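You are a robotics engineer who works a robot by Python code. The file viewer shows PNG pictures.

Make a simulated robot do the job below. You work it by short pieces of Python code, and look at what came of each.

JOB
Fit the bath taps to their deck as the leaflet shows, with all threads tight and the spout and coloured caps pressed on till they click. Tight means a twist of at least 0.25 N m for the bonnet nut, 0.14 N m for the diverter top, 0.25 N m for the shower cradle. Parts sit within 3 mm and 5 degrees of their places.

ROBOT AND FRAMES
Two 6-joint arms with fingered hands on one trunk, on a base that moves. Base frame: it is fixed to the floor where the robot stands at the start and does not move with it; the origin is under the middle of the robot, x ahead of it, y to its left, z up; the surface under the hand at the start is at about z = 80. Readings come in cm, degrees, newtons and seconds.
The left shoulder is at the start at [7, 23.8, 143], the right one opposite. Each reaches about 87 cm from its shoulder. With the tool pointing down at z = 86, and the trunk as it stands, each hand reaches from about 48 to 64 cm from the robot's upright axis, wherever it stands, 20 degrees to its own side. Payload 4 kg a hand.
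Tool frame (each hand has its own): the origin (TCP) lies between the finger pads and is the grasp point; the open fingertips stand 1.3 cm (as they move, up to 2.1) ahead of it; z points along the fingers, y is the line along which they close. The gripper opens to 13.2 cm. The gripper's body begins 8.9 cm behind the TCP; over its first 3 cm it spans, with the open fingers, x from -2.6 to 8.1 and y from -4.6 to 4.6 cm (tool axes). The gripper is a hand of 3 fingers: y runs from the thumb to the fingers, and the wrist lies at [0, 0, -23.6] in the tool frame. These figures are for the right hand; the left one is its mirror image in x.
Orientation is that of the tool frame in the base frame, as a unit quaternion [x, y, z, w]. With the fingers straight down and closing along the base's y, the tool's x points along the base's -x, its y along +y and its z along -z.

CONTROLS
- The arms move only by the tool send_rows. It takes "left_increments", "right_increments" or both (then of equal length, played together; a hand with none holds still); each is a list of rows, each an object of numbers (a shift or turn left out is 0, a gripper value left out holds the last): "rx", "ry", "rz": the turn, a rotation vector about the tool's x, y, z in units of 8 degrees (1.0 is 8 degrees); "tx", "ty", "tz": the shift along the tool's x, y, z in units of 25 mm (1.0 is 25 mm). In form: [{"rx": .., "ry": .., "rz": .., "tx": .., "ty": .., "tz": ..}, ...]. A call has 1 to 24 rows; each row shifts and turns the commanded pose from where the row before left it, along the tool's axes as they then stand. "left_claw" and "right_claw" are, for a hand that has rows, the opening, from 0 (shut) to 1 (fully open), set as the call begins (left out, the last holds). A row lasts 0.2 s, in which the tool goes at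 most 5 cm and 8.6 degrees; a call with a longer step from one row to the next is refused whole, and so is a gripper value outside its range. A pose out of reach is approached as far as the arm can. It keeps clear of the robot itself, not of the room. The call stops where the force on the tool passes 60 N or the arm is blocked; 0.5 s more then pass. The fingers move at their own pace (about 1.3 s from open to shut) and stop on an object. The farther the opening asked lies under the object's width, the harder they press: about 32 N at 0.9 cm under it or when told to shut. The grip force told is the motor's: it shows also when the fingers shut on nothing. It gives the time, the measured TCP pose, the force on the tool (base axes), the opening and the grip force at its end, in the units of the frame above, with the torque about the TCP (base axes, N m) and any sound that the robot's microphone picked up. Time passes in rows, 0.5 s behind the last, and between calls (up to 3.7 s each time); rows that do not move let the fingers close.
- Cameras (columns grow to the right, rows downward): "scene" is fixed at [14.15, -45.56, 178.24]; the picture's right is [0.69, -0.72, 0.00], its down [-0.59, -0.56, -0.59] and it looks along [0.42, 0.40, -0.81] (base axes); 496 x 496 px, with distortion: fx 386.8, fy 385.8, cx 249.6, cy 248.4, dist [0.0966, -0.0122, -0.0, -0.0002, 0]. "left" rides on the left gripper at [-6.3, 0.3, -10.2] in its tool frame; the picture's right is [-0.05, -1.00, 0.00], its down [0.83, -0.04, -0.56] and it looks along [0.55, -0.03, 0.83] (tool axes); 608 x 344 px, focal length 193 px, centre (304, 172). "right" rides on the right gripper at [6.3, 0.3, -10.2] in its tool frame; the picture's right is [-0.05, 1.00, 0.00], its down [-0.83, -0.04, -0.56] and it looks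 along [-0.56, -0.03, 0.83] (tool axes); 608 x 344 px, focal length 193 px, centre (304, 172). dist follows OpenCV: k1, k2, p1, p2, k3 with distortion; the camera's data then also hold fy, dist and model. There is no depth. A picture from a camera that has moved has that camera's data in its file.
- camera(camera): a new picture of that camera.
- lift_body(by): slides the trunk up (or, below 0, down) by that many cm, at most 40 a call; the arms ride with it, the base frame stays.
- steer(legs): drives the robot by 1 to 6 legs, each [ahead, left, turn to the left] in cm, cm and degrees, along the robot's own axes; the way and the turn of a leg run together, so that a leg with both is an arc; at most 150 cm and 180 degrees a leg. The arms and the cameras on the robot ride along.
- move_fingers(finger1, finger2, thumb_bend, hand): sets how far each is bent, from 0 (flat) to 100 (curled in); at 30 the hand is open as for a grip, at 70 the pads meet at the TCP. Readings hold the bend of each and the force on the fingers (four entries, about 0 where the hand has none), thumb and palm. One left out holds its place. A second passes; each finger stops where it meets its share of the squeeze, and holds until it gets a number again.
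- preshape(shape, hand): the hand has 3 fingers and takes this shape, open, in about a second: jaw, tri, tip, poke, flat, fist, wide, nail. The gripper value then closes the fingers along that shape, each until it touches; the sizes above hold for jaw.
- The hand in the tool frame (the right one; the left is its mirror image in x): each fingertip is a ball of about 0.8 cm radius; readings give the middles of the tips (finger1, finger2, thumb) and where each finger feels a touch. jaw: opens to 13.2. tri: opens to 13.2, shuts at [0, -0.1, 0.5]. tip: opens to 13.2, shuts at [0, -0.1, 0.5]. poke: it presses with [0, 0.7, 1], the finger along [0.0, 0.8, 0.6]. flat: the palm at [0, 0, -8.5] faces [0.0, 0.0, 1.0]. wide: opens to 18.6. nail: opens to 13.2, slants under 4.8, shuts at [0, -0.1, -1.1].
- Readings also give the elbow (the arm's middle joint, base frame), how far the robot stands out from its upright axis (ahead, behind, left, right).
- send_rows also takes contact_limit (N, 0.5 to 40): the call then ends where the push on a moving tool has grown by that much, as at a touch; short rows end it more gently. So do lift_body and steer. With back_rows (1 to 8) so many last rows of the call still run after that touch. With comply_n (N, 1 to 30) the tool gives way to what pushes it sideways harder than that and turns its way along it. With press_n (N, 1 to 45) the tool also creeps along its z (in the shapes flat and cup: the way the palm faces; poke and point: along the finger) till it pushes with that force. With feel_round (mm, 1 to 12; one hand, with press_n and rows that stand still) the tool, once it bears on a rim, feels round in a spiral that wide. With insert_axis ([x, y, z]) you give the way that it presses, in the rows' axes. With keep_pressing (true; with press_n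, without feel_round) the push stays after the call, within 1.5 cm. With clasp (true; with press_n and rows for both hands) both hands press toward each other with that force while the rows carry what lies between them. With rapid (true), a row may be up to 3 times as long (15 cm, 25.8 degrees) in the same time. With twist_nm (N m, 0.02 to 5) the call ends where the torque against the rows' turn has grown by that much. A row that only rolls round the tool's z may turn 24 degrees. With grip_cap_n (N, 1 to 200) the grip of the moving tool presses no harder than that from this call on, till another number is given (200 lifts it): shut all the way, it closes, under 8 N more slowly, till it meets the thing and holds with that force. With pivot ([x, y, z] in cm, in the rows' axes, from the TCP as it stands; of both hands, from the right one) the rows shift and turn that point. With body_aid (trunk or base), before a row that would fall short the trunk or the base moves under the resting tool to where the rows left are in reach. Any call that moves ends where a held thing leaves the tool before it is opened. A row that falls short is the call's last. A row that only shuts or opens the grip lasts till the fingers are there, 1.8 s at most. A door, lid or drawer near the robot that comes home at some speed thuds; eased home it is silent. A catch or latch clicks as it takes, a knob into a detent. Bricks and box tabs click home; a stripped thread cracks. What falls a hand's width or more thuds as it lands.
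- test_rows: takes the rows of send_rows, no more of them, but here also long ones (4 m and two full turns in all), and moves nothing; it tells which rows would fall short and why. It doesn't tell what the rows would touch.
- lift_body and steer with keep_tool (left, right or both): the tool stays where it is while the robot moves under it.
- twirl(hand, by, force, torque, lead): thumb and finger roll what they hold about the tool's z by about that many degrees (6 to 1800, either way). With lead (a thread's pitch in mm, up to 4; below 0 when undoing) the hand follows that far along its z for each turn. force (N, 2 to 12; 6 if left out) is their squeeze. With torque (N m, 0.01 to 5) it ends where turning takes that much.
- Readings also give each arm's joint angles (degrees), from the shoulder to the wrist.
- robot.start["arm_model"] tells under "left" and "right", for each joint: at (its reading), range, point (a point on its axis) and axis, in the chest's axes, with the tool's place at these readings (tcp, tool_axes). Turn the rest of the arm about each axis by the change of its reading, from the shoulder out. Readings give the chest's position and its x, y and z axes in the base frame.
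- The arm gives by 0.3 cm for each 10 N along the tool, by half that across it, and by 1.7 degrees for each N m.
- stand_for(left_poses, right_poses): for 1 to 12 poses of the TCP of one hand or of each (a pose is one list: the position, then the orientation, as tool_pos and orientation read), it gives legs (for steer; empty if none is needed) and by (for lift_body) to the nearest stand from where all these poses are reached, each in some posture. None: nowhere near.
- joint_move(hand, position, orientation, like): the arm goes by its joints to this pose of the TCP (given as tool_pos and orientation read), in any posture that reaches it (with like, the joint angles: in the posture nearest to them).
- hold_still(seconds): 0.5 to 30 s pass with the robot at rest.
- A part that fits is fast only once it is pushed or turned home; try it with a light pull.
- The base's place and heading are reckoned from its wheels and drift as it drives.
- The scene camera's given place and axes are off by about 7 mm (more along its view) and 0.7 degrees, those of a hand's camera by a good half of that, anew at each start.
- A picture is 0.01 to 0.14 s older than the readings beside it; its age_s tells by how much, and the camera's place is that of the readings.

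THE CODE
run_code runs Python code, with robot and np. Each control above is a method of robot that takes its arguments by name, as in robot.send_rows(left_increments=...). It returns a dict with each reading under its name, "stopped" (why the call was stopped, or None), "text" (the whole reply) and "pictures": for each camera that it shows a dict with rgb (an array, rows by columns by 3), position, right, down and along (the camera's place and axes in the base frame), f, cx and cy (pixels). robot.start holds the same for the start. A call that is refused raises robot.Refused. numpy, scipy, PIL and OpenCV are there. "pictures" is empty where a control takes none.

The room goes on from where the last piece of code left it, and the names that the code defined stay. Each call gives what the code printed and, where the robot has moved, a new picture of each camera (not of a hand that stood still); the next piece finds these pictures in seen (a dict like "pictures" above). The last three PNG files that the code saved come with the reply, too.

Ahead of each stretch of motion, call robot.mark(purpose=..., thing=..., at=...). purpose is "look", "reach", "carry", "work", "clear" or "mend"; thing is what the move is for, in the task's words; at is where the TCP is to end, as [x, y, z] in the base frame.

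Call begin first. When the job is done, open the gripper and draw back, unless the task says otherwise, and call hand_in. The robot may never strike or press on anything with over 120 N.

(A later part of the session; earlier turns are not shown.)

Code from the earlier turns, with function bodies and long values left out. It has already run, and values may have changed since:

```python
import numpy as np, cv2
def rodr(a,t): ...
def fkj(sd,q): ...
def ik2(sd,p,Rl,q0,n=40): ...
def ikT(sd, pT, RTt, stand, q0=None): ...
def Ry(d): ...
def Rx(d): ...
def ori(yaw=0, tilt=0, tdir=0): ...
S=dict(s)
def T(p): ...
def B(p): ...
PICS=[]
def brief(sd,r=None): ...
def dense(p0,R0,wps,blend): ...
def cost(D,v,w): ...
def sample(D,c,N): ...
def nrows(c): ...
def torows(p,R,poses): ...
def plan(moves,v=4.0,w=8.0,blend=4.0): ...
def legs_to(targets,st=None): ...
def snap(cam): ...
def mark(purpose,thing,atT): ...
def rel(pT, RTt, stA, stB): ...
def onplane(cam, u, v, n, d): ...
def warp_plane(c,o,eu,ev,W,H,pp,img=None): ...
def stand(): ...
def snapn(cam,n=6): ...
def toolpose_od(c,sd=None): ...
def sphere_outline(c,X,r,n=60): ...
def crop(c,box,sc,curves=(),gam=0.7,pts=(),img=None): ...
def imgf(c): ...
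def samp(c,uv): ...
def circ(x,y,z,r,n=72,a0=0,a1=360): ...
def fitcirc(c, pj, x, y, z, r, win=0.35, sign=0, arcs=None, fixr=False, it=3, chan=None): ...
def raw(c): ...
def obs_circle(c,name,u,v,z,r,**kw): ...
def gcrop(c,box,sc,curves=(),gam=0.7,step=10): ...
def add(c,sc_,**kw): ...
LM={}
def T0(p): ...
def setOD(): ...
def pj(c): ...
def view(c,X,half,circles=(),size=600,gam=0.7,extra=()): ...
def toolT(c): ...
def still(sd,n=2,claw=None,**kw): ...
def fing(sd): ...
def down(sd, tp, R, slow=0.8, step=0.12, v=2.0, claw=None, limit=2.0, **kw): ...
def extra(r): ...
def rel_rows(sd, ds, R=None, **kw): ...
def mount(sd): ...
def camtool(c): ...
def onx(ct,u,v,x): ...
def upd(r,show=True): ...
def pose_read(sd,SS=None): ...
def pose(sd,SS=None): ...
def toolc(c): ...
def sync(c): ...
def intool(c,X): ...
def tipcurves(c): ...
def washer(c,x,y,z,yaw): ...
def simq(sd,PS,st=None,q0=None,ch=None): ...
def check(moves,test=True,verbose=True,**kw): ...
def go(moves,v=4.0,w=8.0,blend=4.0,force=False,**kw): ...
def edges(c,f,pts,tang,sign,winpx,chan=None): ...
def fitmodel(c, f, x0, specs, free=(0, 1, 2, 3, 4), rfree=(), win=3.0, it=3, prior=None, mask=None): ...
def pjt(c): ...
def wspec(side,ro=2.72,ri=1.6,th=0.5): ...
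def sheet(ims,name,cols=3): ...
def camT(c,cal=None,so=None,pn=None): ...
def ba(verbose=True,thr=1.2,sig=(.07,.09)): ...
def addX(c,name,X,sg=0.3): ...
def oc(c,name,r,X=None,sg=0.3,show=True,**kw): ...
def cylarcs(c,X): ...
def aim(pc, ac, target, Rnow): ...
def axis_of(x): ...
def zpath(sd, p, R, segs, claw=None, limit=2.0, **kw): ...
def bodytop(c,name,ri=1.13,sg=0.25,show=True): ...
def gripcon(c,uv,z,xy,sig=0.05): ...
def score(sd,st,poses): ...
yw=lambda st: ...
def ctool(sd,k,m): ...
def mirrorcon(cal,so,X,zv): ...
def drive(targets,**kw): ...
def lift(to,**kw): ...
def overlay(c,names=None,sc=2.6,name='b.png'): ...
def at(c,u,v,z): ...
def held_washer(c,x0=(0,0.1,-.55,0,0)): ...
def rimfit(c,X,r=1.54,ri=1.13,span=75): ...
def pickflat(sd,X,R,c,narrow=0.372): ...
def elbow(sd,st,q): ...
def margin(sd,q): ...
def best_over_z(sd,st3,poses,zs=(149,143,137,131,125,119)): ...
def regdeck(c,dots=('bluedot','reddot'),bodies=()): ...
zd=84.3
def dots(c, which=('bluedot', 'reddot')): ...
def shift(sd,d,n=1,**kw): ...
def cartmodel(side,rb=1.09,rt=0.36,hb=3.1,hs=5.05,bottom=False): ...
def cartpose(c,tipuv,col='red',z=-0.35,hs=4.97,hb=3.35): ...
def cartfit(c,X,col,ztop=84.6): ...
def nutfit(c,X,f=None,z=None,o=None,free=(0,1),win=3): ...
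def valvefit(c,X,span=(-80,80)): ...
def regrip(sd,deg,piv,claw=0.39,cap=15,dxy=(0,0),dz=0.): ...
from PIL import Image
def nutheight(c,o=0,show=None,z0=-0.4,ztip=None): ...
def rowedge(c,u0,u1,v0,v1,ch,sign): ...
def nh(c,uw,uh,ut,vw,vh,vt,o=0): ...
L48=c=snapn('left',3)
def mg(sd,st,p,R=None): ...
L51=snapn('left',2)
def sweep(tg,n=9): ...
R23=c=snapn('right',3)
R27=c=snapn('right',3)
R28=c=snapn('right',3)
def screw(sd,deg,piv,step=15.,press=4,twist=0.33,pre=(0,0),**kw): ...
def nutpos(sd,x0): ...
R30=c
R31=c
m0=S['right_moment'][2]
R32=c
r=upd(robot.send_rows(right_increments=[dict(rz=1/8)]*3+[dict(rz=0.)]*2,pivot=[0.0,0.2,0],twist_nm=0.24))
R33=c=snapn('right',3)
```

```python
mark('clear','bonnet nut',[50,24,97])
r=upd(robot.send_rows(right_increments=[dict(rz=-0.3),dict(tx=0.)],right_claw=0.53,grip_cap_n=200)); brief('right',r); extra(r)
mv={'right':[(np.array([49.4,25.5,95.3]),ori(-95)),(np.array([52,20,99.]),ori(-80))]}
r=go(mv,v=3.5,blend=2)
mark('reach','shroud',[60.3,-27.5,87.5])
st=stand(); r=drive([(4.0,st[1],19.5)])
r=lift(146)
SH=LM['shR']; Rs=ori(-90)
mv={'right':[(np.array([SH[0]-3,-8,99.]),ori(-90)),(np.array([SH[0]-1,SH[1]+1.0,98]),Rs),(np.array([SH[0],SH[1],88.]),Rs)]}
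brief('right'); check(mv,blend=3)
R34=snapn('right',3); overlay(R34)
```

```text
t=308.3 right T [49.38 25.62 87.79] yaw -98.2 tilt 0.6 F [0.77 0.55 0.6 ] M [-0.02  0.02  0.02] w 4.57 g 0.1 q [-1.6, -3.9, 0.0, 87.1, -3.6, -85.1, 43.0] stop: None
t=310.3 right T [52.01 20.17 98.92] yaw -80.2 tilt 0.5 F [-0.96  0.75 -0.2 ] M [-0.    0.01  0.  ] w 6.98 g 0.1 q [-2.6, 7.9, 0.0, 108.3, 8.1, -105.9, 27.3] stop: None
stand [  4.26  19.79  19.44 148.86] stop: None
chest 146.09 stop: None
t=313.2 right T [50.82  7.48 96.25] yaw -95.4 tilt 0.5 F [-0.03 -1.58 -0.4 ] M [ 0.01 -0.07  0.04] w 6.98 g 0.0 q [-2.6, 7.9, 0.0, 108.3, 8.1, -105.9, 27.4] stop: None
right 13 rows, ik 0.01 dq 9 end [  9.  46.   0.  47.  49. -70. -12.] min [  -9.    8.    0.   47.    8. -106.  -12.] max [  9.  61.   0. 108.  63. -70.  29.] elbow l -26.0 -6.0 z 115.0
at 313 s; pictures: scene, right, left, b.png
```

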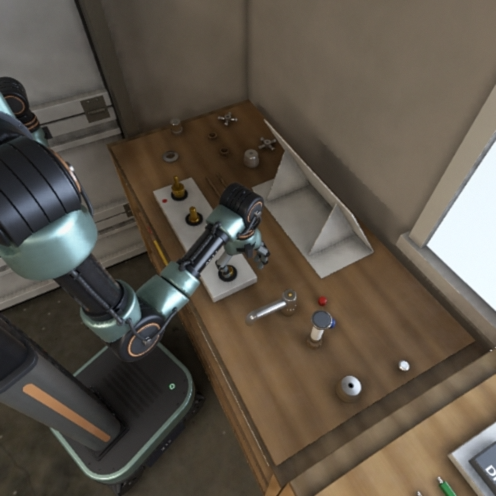

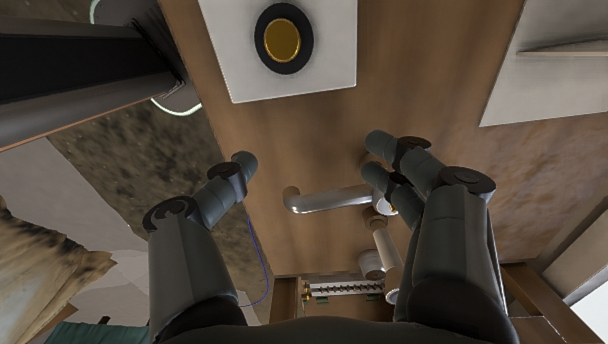

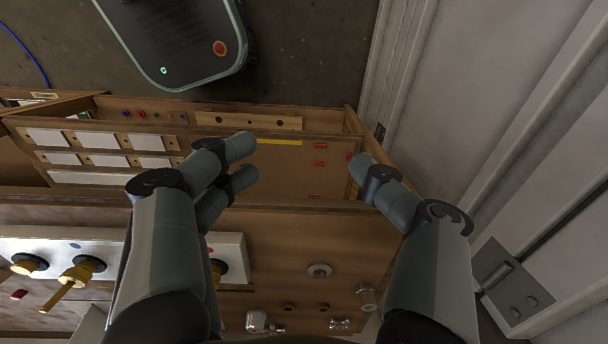

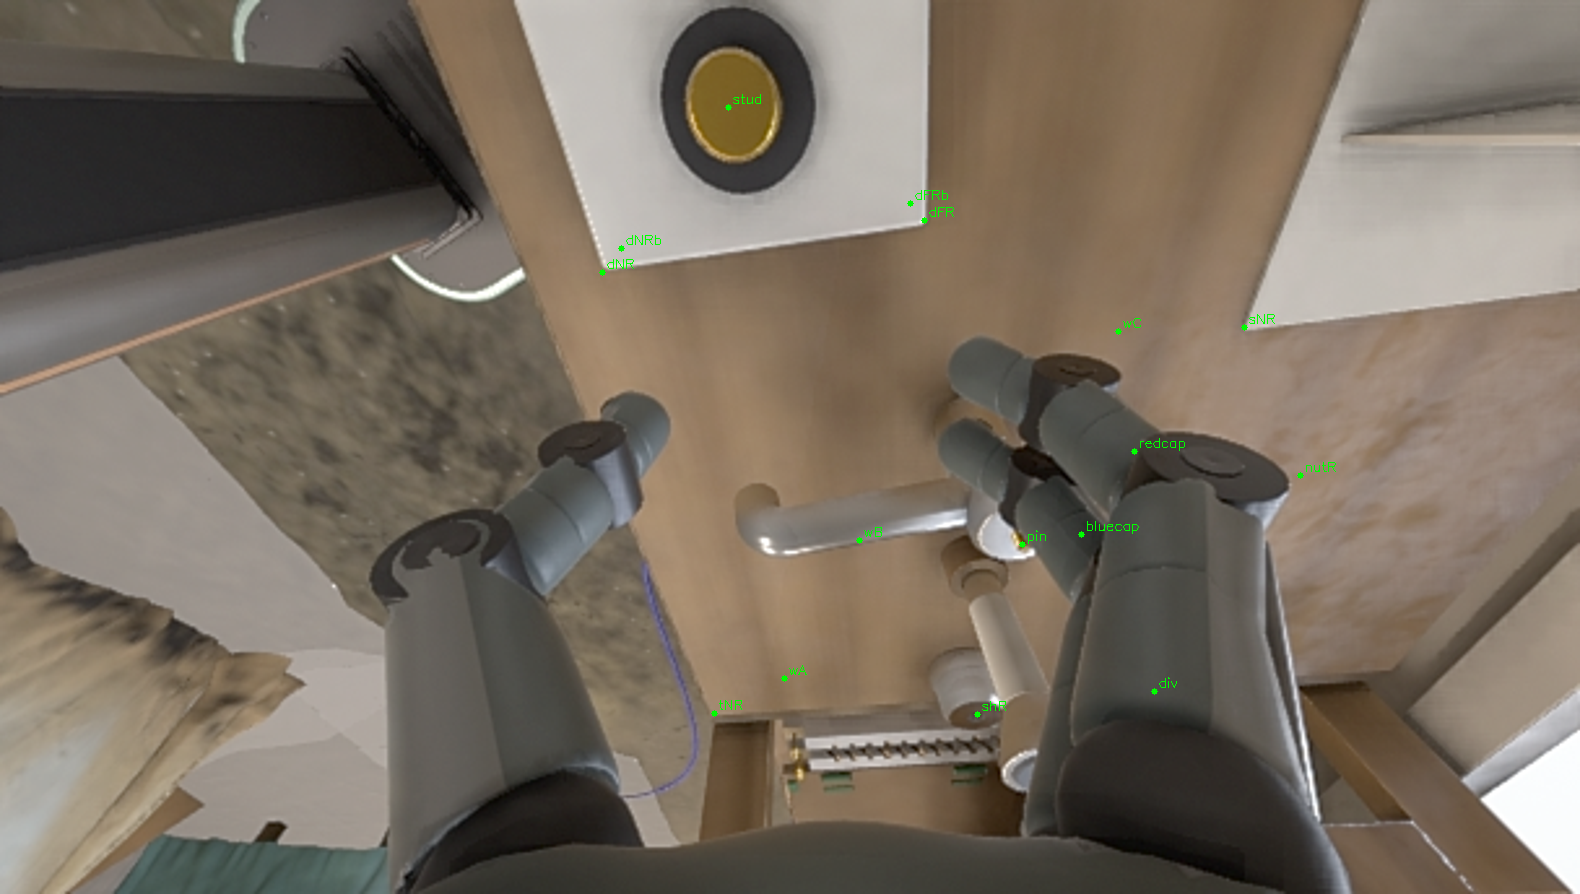

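```python
r=go(mv,blend=3)
R35=c=snapn('right',3)
def shfit(c,X,f=None,o=None,free=(0,1),win=3,rfree=(0,1)):
    f=f or pj(c); a=cylarcs(c,X) if o is None else o
    return fitmodel(c,f,[*X,0,0],[(0.65,0,[(0,356)],0),(2.19,0,[(a-110,a+110)],0)],free=free,rfree=rfree,win=win)
x,rs,e,cv=shfit(c,[SH[0],SH[1],85.45],win=4); print(x,rs,e,intool(c,x[:3]))
Image.fromarray(view(c,x[:3],60,extra=cv+[pj(c)(circ(x[0],x[1],81.25,2.8,60))],size=900)).save('b.png')
```

```text
t=316.9 right T [ 60.32 -27.48  87.71] yaw -90.0 tilt 0.0 F [ 0.75 -0.4  -0.2 ] M [-0.01 -0.01 -0.04] w 6.98 g 0.0 q [8.3, 45.7, 0.0, 48.4, 49.2, -69.5, -11.0] stop: None
[ 60.39 -27.31  85.45   0.     0.  ] [0.52 2.2 ] 0.30345867240782864 [ 0.15 -0.08  2.29]
at 317 s; pictures: scene, right, b.png
```

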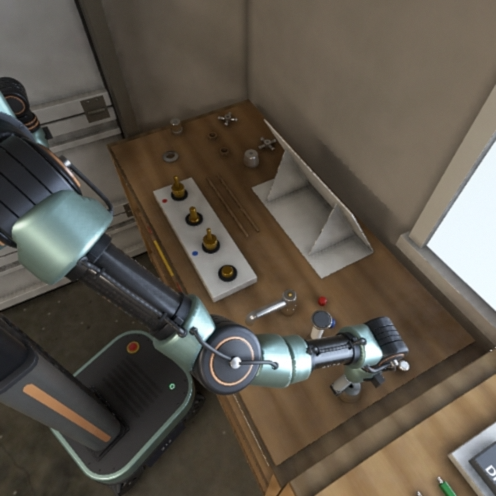

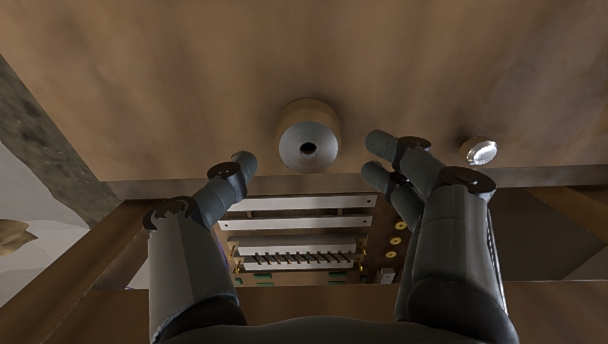

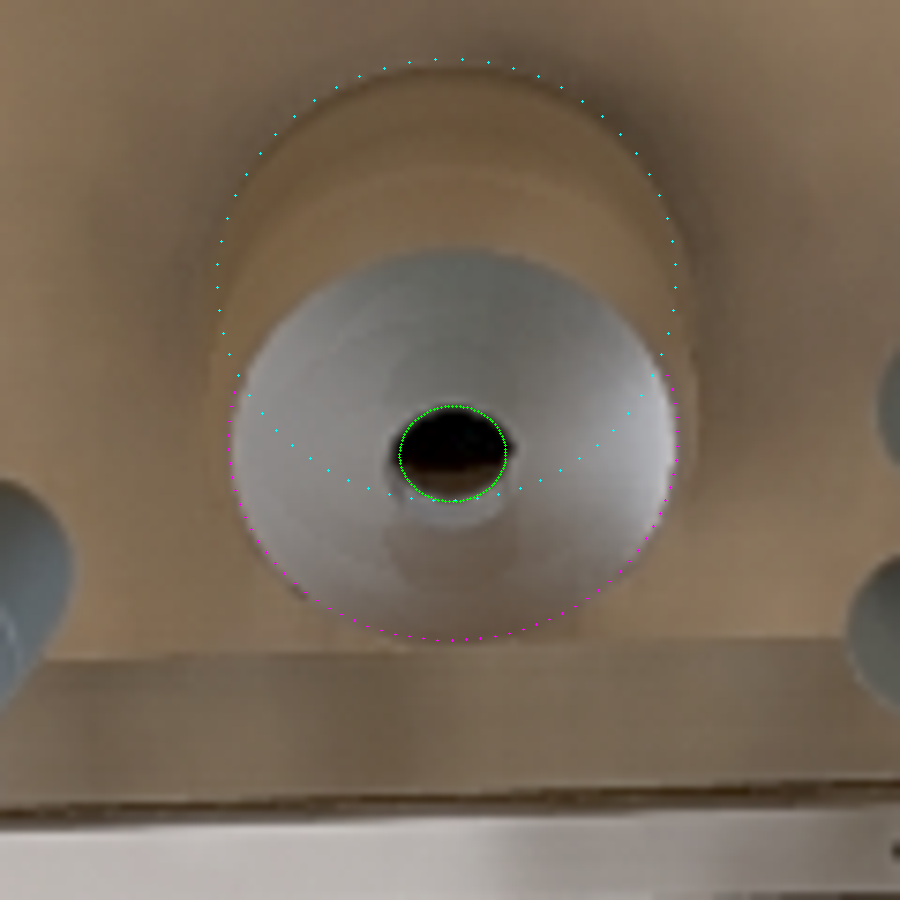

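```python
def shfit(c,X,f=None,o=None,free=(0,1),win=3,rfree=(0,1),arcs=None):
    f=f or pj(c); a=cylarcs(c,X) if o is None else o
    return fitmodel(c,f,[*X,0,0],[(0.63,0,[(a+100,a+260)],0),(2.19,0,arcs or [(0,356)],0)],free=free,rfree=rfree,win=win)
x,rs,e,cv=shfit(c,[SH[0],SH[1],85.45],win=4); print(x,rs,e,intool(c,x[:3]))
im1=view(c,x[:3],50,extra=cv+[pj(c)(circ(x[0],x[1],81.25,2.8,60))],size=800)
sync(c); X=x[:3].copy(); Rs=ori(-90); tp=np.r_[X[:2],84.45]-0.2*Rs[:,1]
mark('reach','shroud',tp)
r=go({'right':[(tp,Rs)]},v=1.3,contact_limit=3)
r=still('right',4,claw=0,grip_cap_n=12); fing('right')
R36=c=snapn('right',3)
x,rs,e,cv=shfit(c,[0,0.2,-1.0],f=pjt(c),o=180,win=4,free=(0,1,2),rfree=()); print(x,rs,e)
sheet([im1,gcrop(c,(245,105,375,235),800/130,cv)],'b.png',2)
```

```text
[ 60.38 -27.41  85.45   0.     0.  ] [0.62 2.18] 0.08556327360442652 [ 0.05 -0.08  2.29]
t=318.8 right T [ 59.9  -27.47  84.42] yaw -90.0 tilt 0.0 F [-0.39 -0.43 -0.3 ] M [-0.01 -0.01  0.01] w 6.98 g 0.1 q [13.5, 42.1, 0.0, 37.6, 46.2, -64.5, -16.5] stop: None
t=320.6 right T [ 59.88 -27.43  84.38] yaw -90.0 tilt 0.0 F [ 0.68  0.52 -0.7 ] M [ 0.01 -0.03  0.  ] w 4.32 g 11.8 q [13.5, 42.0, 0.0, 37.7, 46.2, -64.5, -16.4] stop: None
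  > right_touch: [[0.84, 2.52, 0.47], [-0.9, 2.62, 0.51], [0.04, -2.4, 0.47]]
  tips [[1.11, 2.95, 0.5], [-1.18, 3.08, 0.44], [-0.01, -2.98, 0.37]] ff [5.4, 5.5, 0.0, 0.0, 11.4, 0.0] bend [57.0, 56.0, 57.0]
[ 0.01  0.16 -0.87  0.    0.  ] [0.63 2.19] 0.153780288329885
at 321 s; pictures: scene, right, b.png
```

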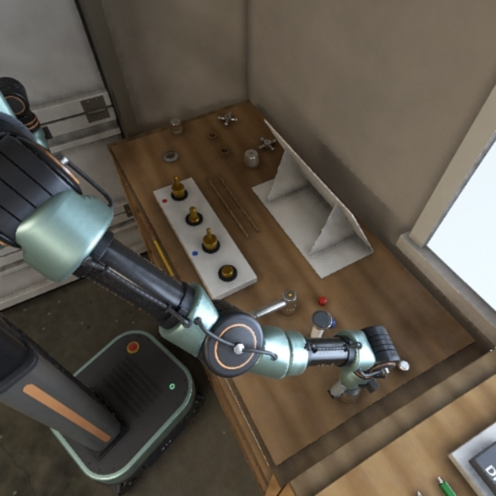

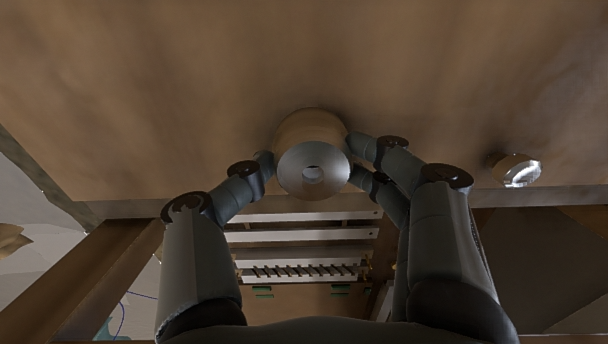

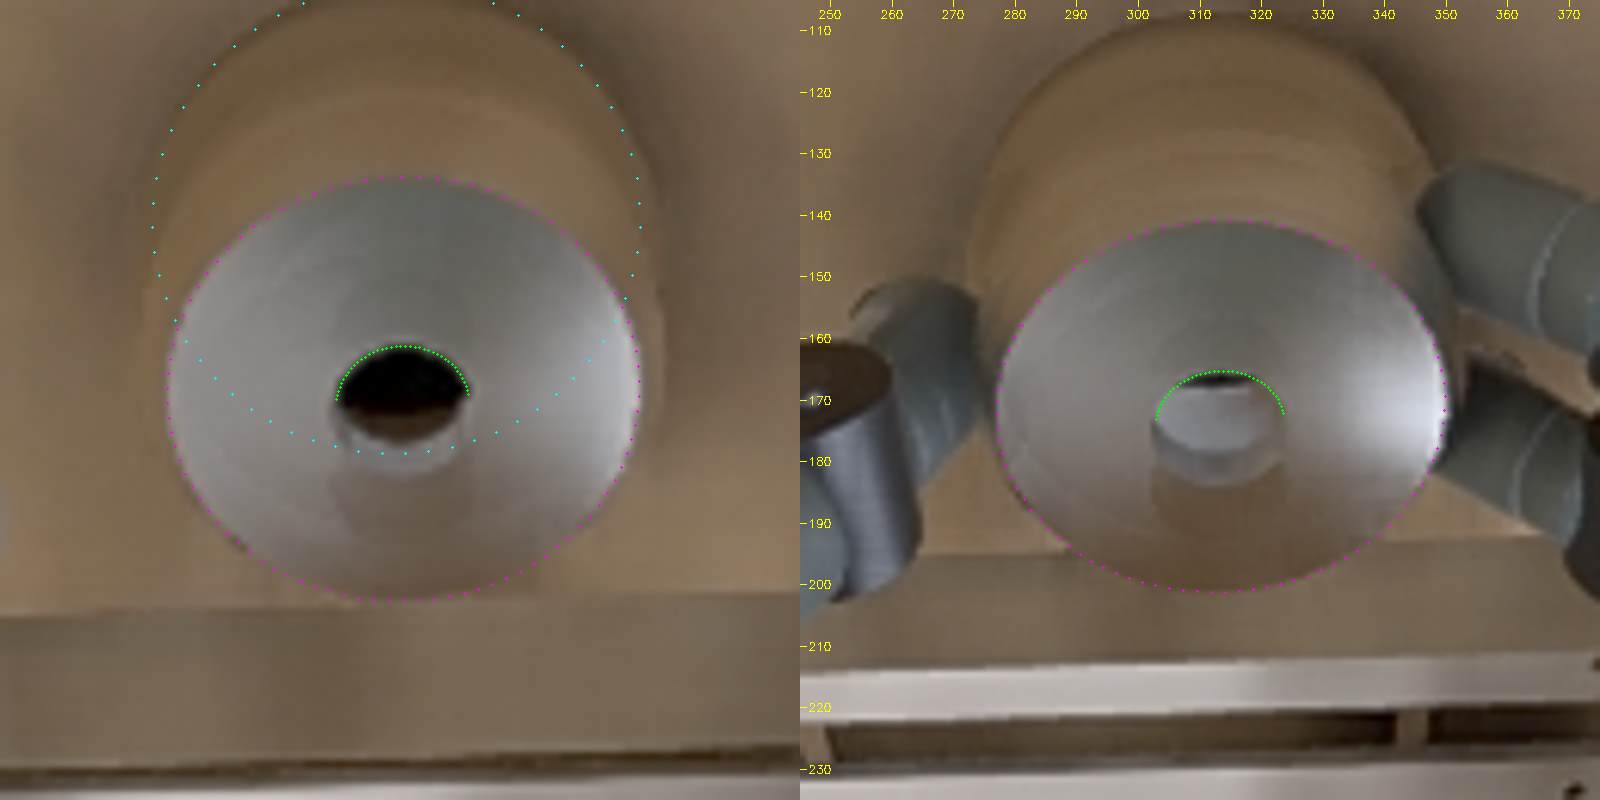

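```python
pcS=x[:3].copy(); st=stand(); A2=(4.0,st[1],35.0)
COLD=np.array([49.42,25.45,0]); Rc=ori(-75); tp=COLD+[0,0,97.3]-Rc@np.array([pcS[0],pcS[1],0])
p1,R1_=rel(tp,Rc,st,A2); print(p1)
mark('carry','shroud',tp-[0,0,9.4])
p0=pose('right')[0]
mv={'right':[(p0+[0,0,3],Rs),(np.array([58.5,-27,99.5]),Rs),(np.array([54,-10,100.2]),Rs),(p1,R1_)]}
print(check(mv,blend=3))
r=go(mv,blend=3); fing('right')
r=drive([A2]); brief('right')
R37=c=snapn('right',3)
x,rs,e,cv=shfit(c,pcS,f=pjt(c),o=180,win=4,free=(0,1,2),rfree=()); print(x,rs,e)
Image.fromarray(gcrop(c,(240,60,380,230),6,cv)).save('b.png')
```

```text
[49.38 13.05 97.3 ]
right 16 rows, ik 0.02 dq 13 end [  -1.   -5.    0.  109.   -5. -108.   18.] min [ -18.   -5.    0.   38.   -5. -109.  -16.] max [ 14.  69.   0. 112.  71. -64.  33.] elbow l -28.0 3.0 z 114.0
True
t=324.7 right T [49.44 13.06 97.6 ] yaw -90.6 tilt 0.2 F [ 0.49 -0.58 -0.8 ] M [ 0.02  0.01 -0.03] w 4.33 g 12.2 q [-1.3, -5.3, 0.0, 109.9, -5.7, -108.6, 18.1] stop: None
  > right_touch: [[0.88, 2.56, 0.48], [-0.98, 2.68, 0.47], [0.03, -2.23, 0.48]]
  tips [[1.11, 2.95, 0.5], [-1.18, 3.08, 0.44], [-0.01, -2.98, 0.37]] ff [5.6, 5.8, 0.0, 0.1, 10.8, 0.0] bend [57.0, 56.0, 57.0]
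stand [  4.14  20.1   35.4  146.11] stop: None
  > right_touch: [[0.87, 2.54, 0.54], [-0.9, 2.59, 0.44], [-0.03, -2.36, 0.4]]
t=326.2 right T [49.27 25.82 97.61] yaw -74.6 tilt 0.1 F [ 0.87  0.58 -1.  ] M [ 0.01  0.04 -0.02] w 4.33 g 12.1 q [-1.3, -5.3, 0.0, 109.9, -5.7, -108.6, 18.1] stop: None
[-0.03  0.2  -0.85  0.    0.  ] [0.63 2.19] 0.1368128896312262
at 326 s; pictures: scene, right, left, b.png
```

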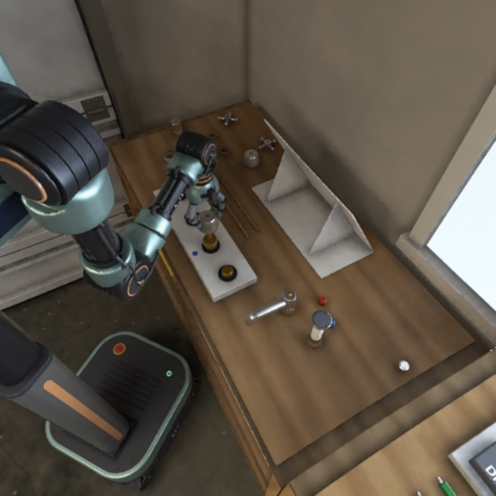

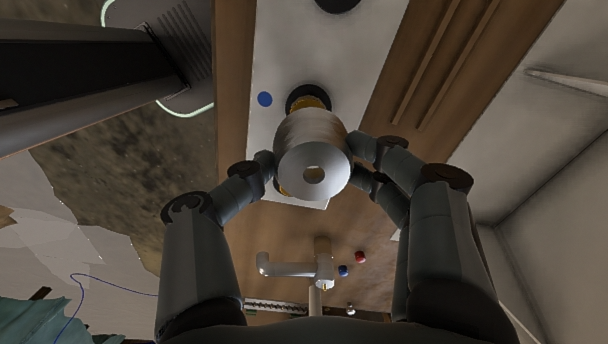

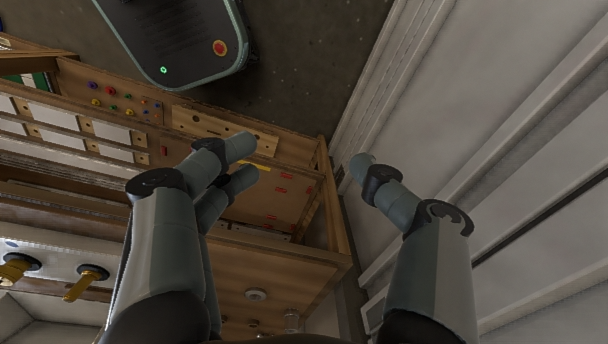

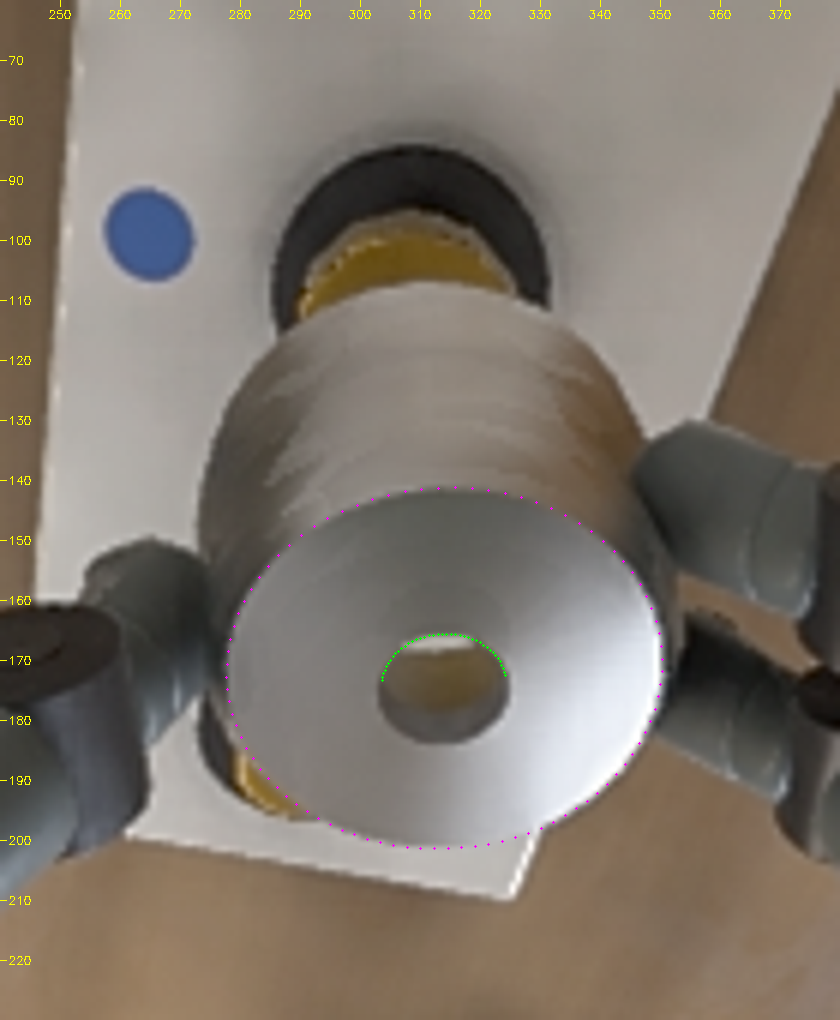

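```python
def valve2(c,X,span=85,nut=True):
    a=cylarcs(c,X)+180
    x,rs,e,cv=fitmodel(c,pj(c),[X[0],X[1],zd,0,0],[(2.76,0.1,[(a-span,a+span)],1)],free=(0,1),win=4); print('washer',x[:3],round(e,2),intool(c,x[:3]))
    if nut:
        x2,rs,e,cv2_=fitmodel(c,pj(c),[x[0],x[1],88.08,0,0],[(1.96,0,[(a-55,a+55)],1,(-1,-1,3))],free=(0,1),win=2.5); print('nut',x2[:3],round(e,2),intool(c,x2[:3])); cv=cv+cv2_
    return x[:3],cv
V,cvv=valve2(c,COLD)
Xd,rr,e=fitcirc(c,pj(c),*at(c,265,99,84.31)[:2],84.31,.87,sign=1,chan=(1,.5,0),win=.35); print('dot',Xd,'-> valve',Xd+LM['cold']*[1,1,0]-LM['bluedot']*[1,1,0],intool(c,Xd+LM['cold']*[1,1,0]-LM['bluedot']*[1,1,0]))
for cc in (R36,R37):
    xb,rs,e,cvb=fitmodel(cc,pjt(cc),[0,0.18,3.2,0,0],[(2.76,0,[(-50,50)],0)],free=(0,1),win=3); print('foot',xb[:3],e)
Image.fromarray(gcrop(c,(250,70,370,170),9,cvv+cvb)).save('b.png')
```

```text
washer [49.49 25.81 84.3 ] 0.09 [-0.01  0.13 13.44]
nut [49.37 25.86 88.08] 0.32 [0.07 0.01 9.66]
dot [44.18 25.72 84.31] -> valve [49.38 25.68 84.31] [-0.1  -0.01 13.43]
foot [0.14 0.08 3.2 ] 0.2438415456409403
foot [0.15 0.16 3.2 ] 0.1320829331894657
at 326 s; pictures: b.png
```

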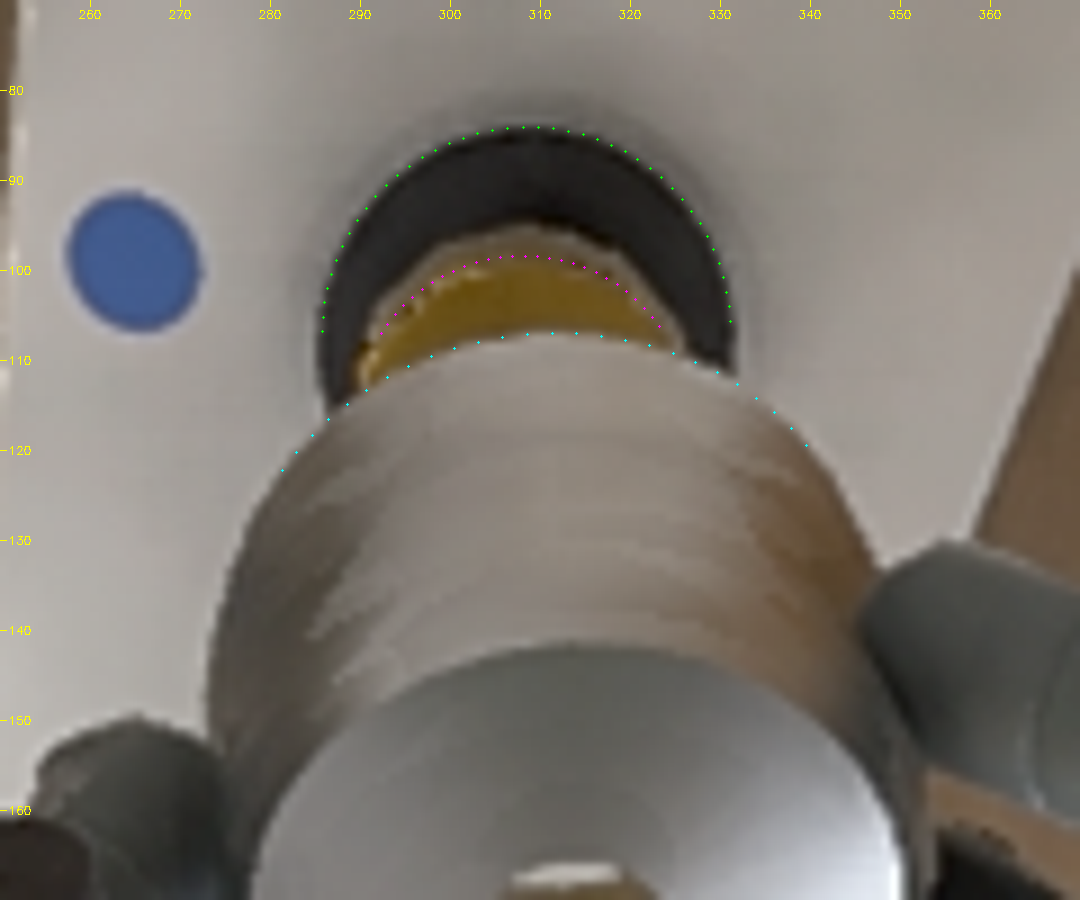

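```python
sync(c); p,R=pose('right'); Rc=ori(-74.6)
Vx=p+R@np.array([-0.02,0.08,10.]); tp=np.r_[Vx[:2],87.9]-Rc@np.array([0.02,0.19,0])
r=zpath('right',tp,Rc,[(4.5,0.8),(3.1,0.24),(0.5,0.55),(-0.4,0.15)],limit=2.5)
R38=c=snapn('right',3)
x,rs,e,cv=shfit(c,pcS,f=pjt(c),o=180,win=4,free=(0,1,2),rfree=()); print(x,rs,e)
Image.fromarray(gcrop(c,(240,70,380,250),6,cv)).save('b.png')
```

```text
t=331.7 right T [49.2  25.69 88.3 ] yaw -74.6 tilt 0.3 F [ 0.12 -0.38  0.8 ] M [ 0.01 -0.02 -0.01] w 4.31 g 12.1 q [-2.9, -4.1, 0.0, 94.6, -4.1, -91.8, 19.7] stop: stopped in row 21 (right hand): the force on the tool changed by as much as was asked; the commanded pose now lies on the row's line, as far along as the tool got
  > right_touch: [[0.97, 2.36, 0.6], [-0.96, 2.56, 0.5], [0.02, -2.36, 0.4]]
  above ref: 0.40 24 rows
[-0.03  0.17 -0.85  0.    0.  ] [0.63 2.19] 0.11390324013642679
at 332 s; pictures: scene, right, b.png
```

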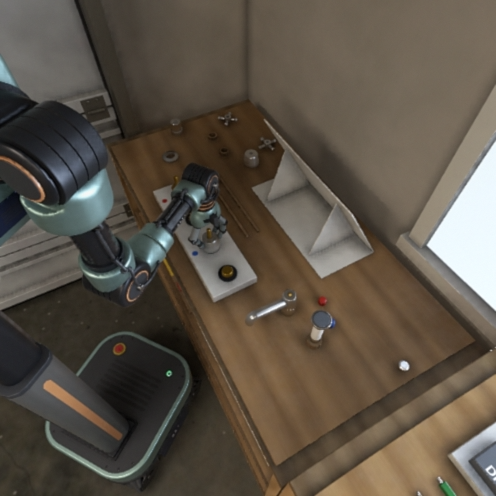

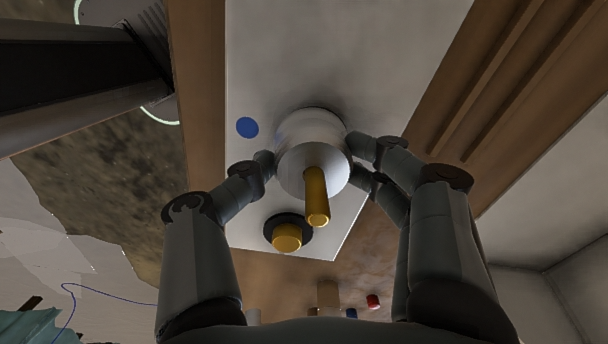

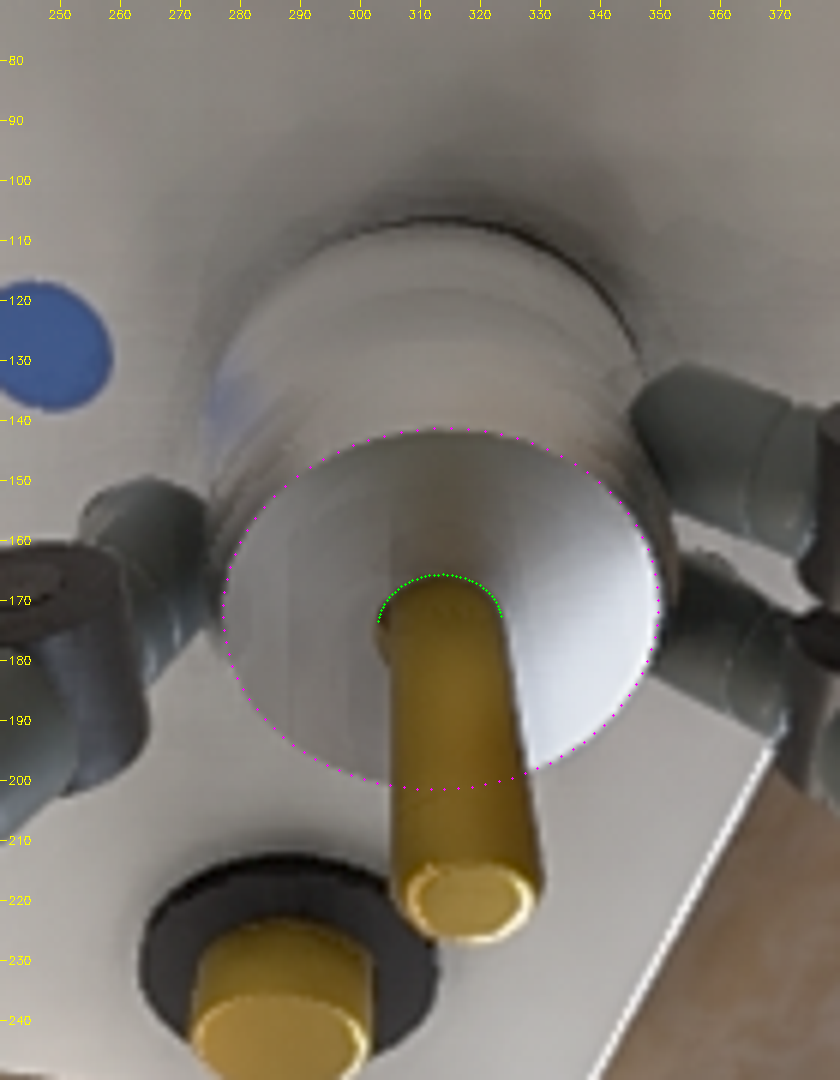

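```python
print(toolc(c)[0])
f=pjt(c)
# dot on the deck: its size and place give the hand's height
u=at(c,247,127.5,84.31); Xd,rr,e=fitcirc(c,pj(c),u[0],u[1],84.31,.87,sign=1,chan=(1,.5,0),win=.35); print('dot',Xd,rr,e,intool(c,Xd))
xt,rs,e,cvt=fitmodel(c,f,[0,0.25,-4.3,0,0],[(0.54,0,[(100,260)],1,(0,0,1))],free=(0,1,2),win=3,prior=[.05,.3,1,1,1]); print('tip',xt[:3],e)
for zt_ in (-4.2,-4.4,-4.6):
    print(zt_,f(np.array([[-0.5,0.25,zt_]])))
for h in (88.0,88.3):
    print(h,'washer near edge',f(np.array([[2.76,0.25,h-84.35]])),'dot r',)
print('pick: table at tool z',84.38-81.25)
```

```text
[49.29 25.87 88.2 ]
dot [44.35 25.9  84.31] 0.885023326667274 0.005076069061645474 [ 1.36 -4.75  3.89]
tip [-0.77  0.36 -3.72] 0.1763177116825776
-4.2 [[318.05 222.45]]
-4.4 [[318.3  225.75]]
-4.6 [[318.57 229.17]]
88.0 washer near edge [[311.11 107.45]] dot r
88.3 washer near edge [[310.99 106.32]] dot r
pick: table at tool z 3.1299999999999955
at 332 s; pictures: none, as the robot has not moved
```

```python
r=upd(robot.send_rows(right_increments=[dict(ty=0.06/2.5,tz=0.1/2.5),dict(tz=0.1/2.5),dict(tz=0.1/2.5),dict(tx=0.),dict(tx=0.)],contact_limit=4)); brief('right',r); extra(r)
R39=c=snapn('right',3)
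x,rs,e,cv=shfit(c,pcS,f=pjt(c),o=180,win=4,free=(0,1,2),rfree=()); print(x,rs,e)
sheet([gcrop(p,(250,90,370,250),6) for p in (R38,R39)],'b.png',2)
```

```text
t=332.8 right T [49.25 25.76 88.23] yaw -74.6 tilt 0.3 F [0.29 0.09 0.1 ] M [-0.02  0.03  0.01] w 4.31 g 12.1 q [-2.7, -3.9, 0.0, 94.5, -4.0, -91.8, 19.7] stop: stopped in row 3 (right hand): the force on the tool changed by as much as was asked; the commanded pose now lies on the row's line, as far along as the tool got
  > right_touch: [[0.9, 2.4, 0.54], [-0.85, 2.58, 0.52], [0.04, -2.4, 0.35]]
[-0.03  0.16 -0.85  0.    0.  ] [0.63 2.19] 0.08833790854413907
at 333 s; pictures: scene, b.png
```

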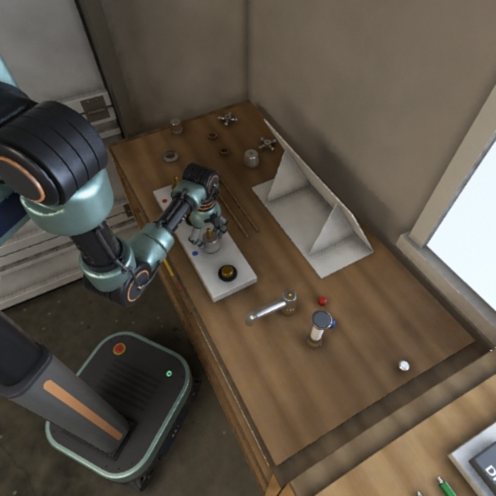

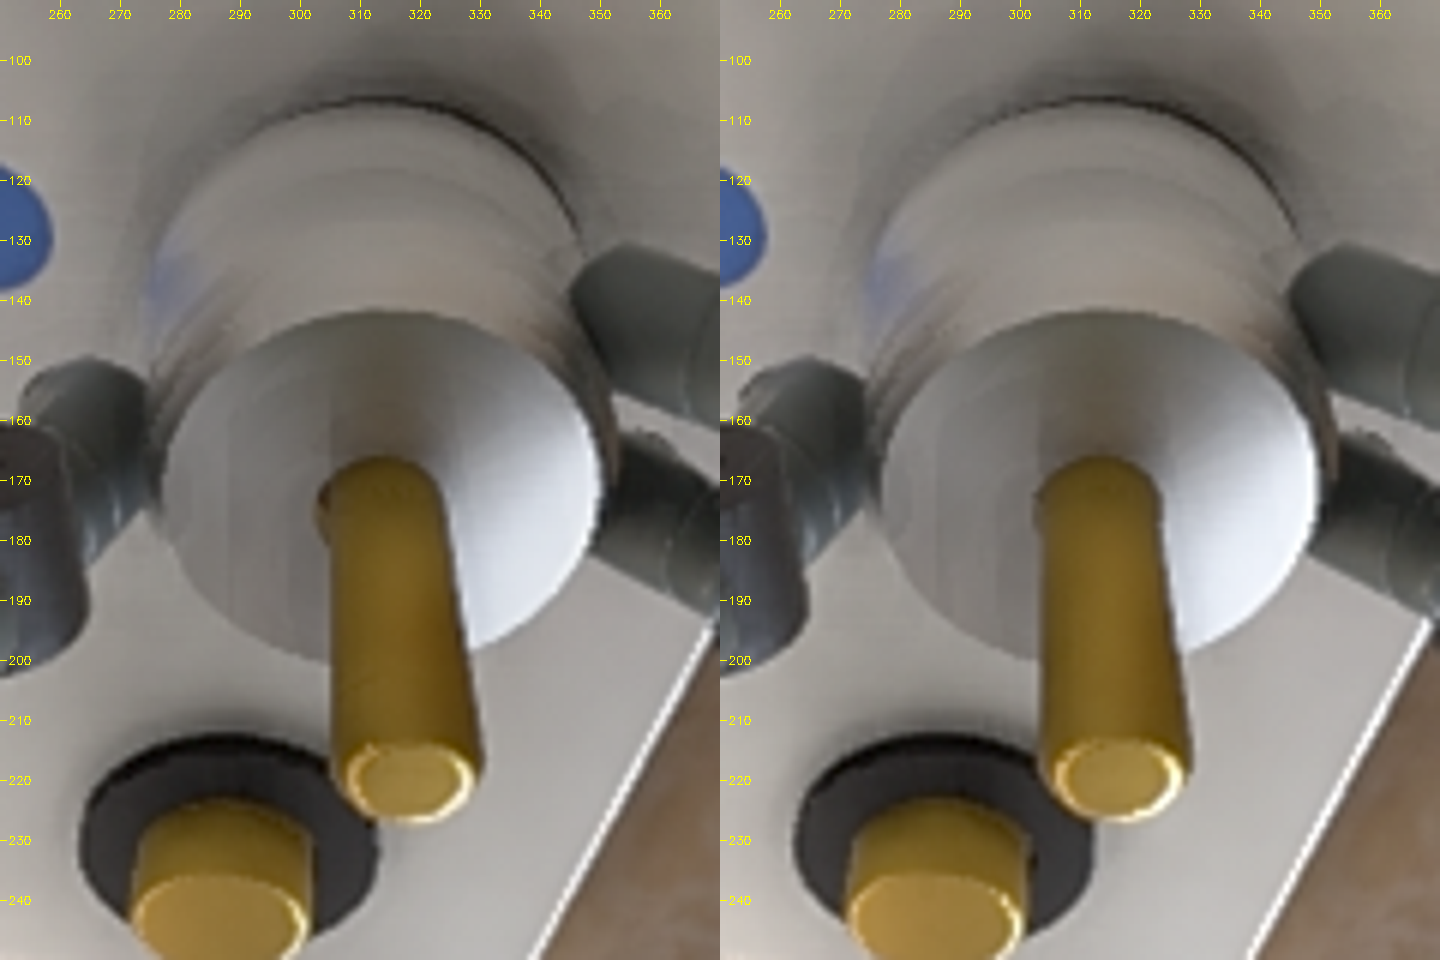

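```python
mark('clear','shroud',[48,23,98])
r=upd(robot.send_rows(right_increments=[dict(tx=0.)]*2,right_claw=0.5,grip_cap_n=200)); brief('right',r); extra(r)
p0=pose('right')[0]
mv={'right':[(np.r_[p0[:2],95.3],ori(-74)),(np.array([50,22.5,97.5]),ori(-55))]}
r=go(mv,v=3.5,blend=2)
R40=snapn('right',3)
def bestviews(X,half_cm,n=6,cams=('left','right')):
    out=[]
    for p in PICS:
        if p['cam'] not in cams: continue
        ct=camT(p); d=np.array(X)-ct['position']; z=d@ct['along']
        if z<3: continue
        uv=pj(p)(X)[0]
        if 10<uv[0]<598 and 10<uv[1]<334: out.append((np.linalg.norm(d),z,p['id']))
    out.sort(); return out
for n in ('h1','h2'): print(n,LM[n],[(round(a),i) for a,z,i in bestviews(LM[n],6)][:14])
```

```text
t=334.1 right T [49.3  25.75 88.23] yaw -74.6 tilt 0.1 F [ 0.25 -0.13  0.1 ] M [ 0.01 -0.01 -0.01] w 6.55 g 0.2 q [-2.7, -3.9, 0.0, 94.5, -3.9, -91.8, 19.7] stop: None
t=335.7 right T [50.07 22.27 97.47] yaw -54.6 tilt 0.3 F [-0.93 -0.39 -0.1 ] M [-0.    0.01 -0.02] w 6.59 g 0.1 q [-4.1, 2.3, 0.0, 112.7, 2.3, -108.2, 1.0] stop: None
h1 [83.37 80.17 83.25] [(51, 86), (54, 3), (63, 52), (67, 56), (70, 99), (70, 98), (70, 96), (71, 36), (72, 95), (77, 90), (87, 31), (99, 92)]
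h2 [89.44 59.45 83.25] [(43, 3), (47, 88), (48, 87), (49, 86), (49, 6), (49, 89), (55, 52), (59, 56), (59, 95), (60, 36), (67, 46), (67, 90), (73, 31), (81, 92)]
at 336 s; pictures: scene, right
```

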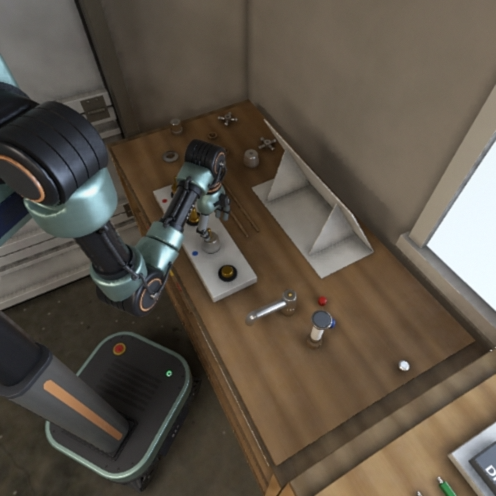

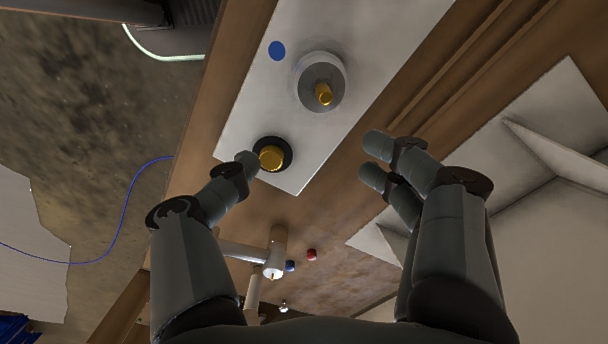

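```python
byid={p['id']:p for p in PICS}
ims=[view(byid[i],LM['h2']-[0,0,1],30,size=450) for i in (3,88,87,86)]+[view(byid[i],LM['h1']-[0,0,1],28,size=450) for i in (86,3)]+[view(L48,[55.3,71.2,82],70,size=450),view(R23,[55.3,71.2,82],30,size=450)]
sheet(ims,'b.png',4)
items=[('ros',[(55.3,71.2,83)]),('spig',[(49.47,37.44,93),(49.47,37.44,86)]),('shL',[(79.8,54.9,84.5)]),('hot',[(49.56,49.47,97),(49.56,49.47,88)]),('cold',[(49.4,25.4,96),(49.4,25.4,92)]),('h1',[(83.4,80.2,83)]),('h2',[(89.4,59.45,83)]),('cradle',[(63.1,83.8,84.5)])]
for l0,h in [(46,-50),(48,-52),(50,-55),(52,-58),(50,-50),(44,-46)]:
    print((l0,h),[(nm,best_over_z('left',(4.5,l0,h),[(p,ori(h+90)) for p in ps],zs=(149,143,137,131,125,119,113))) for nm,ps in items])
```

```text
(46, -50) [('ros', (21, 149)), ('spig', (-21, 137)), ('shL', (31, 137)), ('hot', (12, 143)), ('cold', (-23, 143)), ('h1', (-1, 119)), ('h2', (15, 113)), ('cradle', (23, 149))]
(48, -52) [('ros', (20, 149)), ('spig', (-21, 137)), ('shL', (32, 137)), ('hot', (14, 143)), ('cold', (-23, 143)), ('h1', (8, 125)), ('h2', (15, 113)), ('cradle', (21, 149))]
(50, -55) [('ros', (19, 149)), ('spig', (-21, 137)), ('shL', (30, 137)), ('hot', (13, 143)), ('cold', (-23, 143)), ('h1', (2, 125)), ('h2', (16, 113)), ('cradle', (18, 149))]
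(52, -58) [('ros', (17, 149)), ('spig', (-21, 137)), ('shL', (27, 137)), ('hot', (10, 143)), ('cold', (-23, 143)), ('h1', (-5, 131)), ('h2', (17, 119)), ('cradle', (15, 149))]
(50, -50) [('ros', (26, 149)), ('spig', (-22, 137)), ('shL', (30, 137)), ('hot', (16, 143)), ('cold', (-22, 137)), ('h1', (10, 125)), ('h2', (15, 113)), ('cradle', (22, 149))]
(44, -46) [('ros', (24, 149)), ('spig', (-21, 137)), ('shL', (28, 131)), ('hot', (15, 143)), ('cold', (-22, 143)), ('h1', (8, 119)), ('h2', (7, 113)), ('cradle', (21, 149))]
at 336 s; pictures: b.png
```

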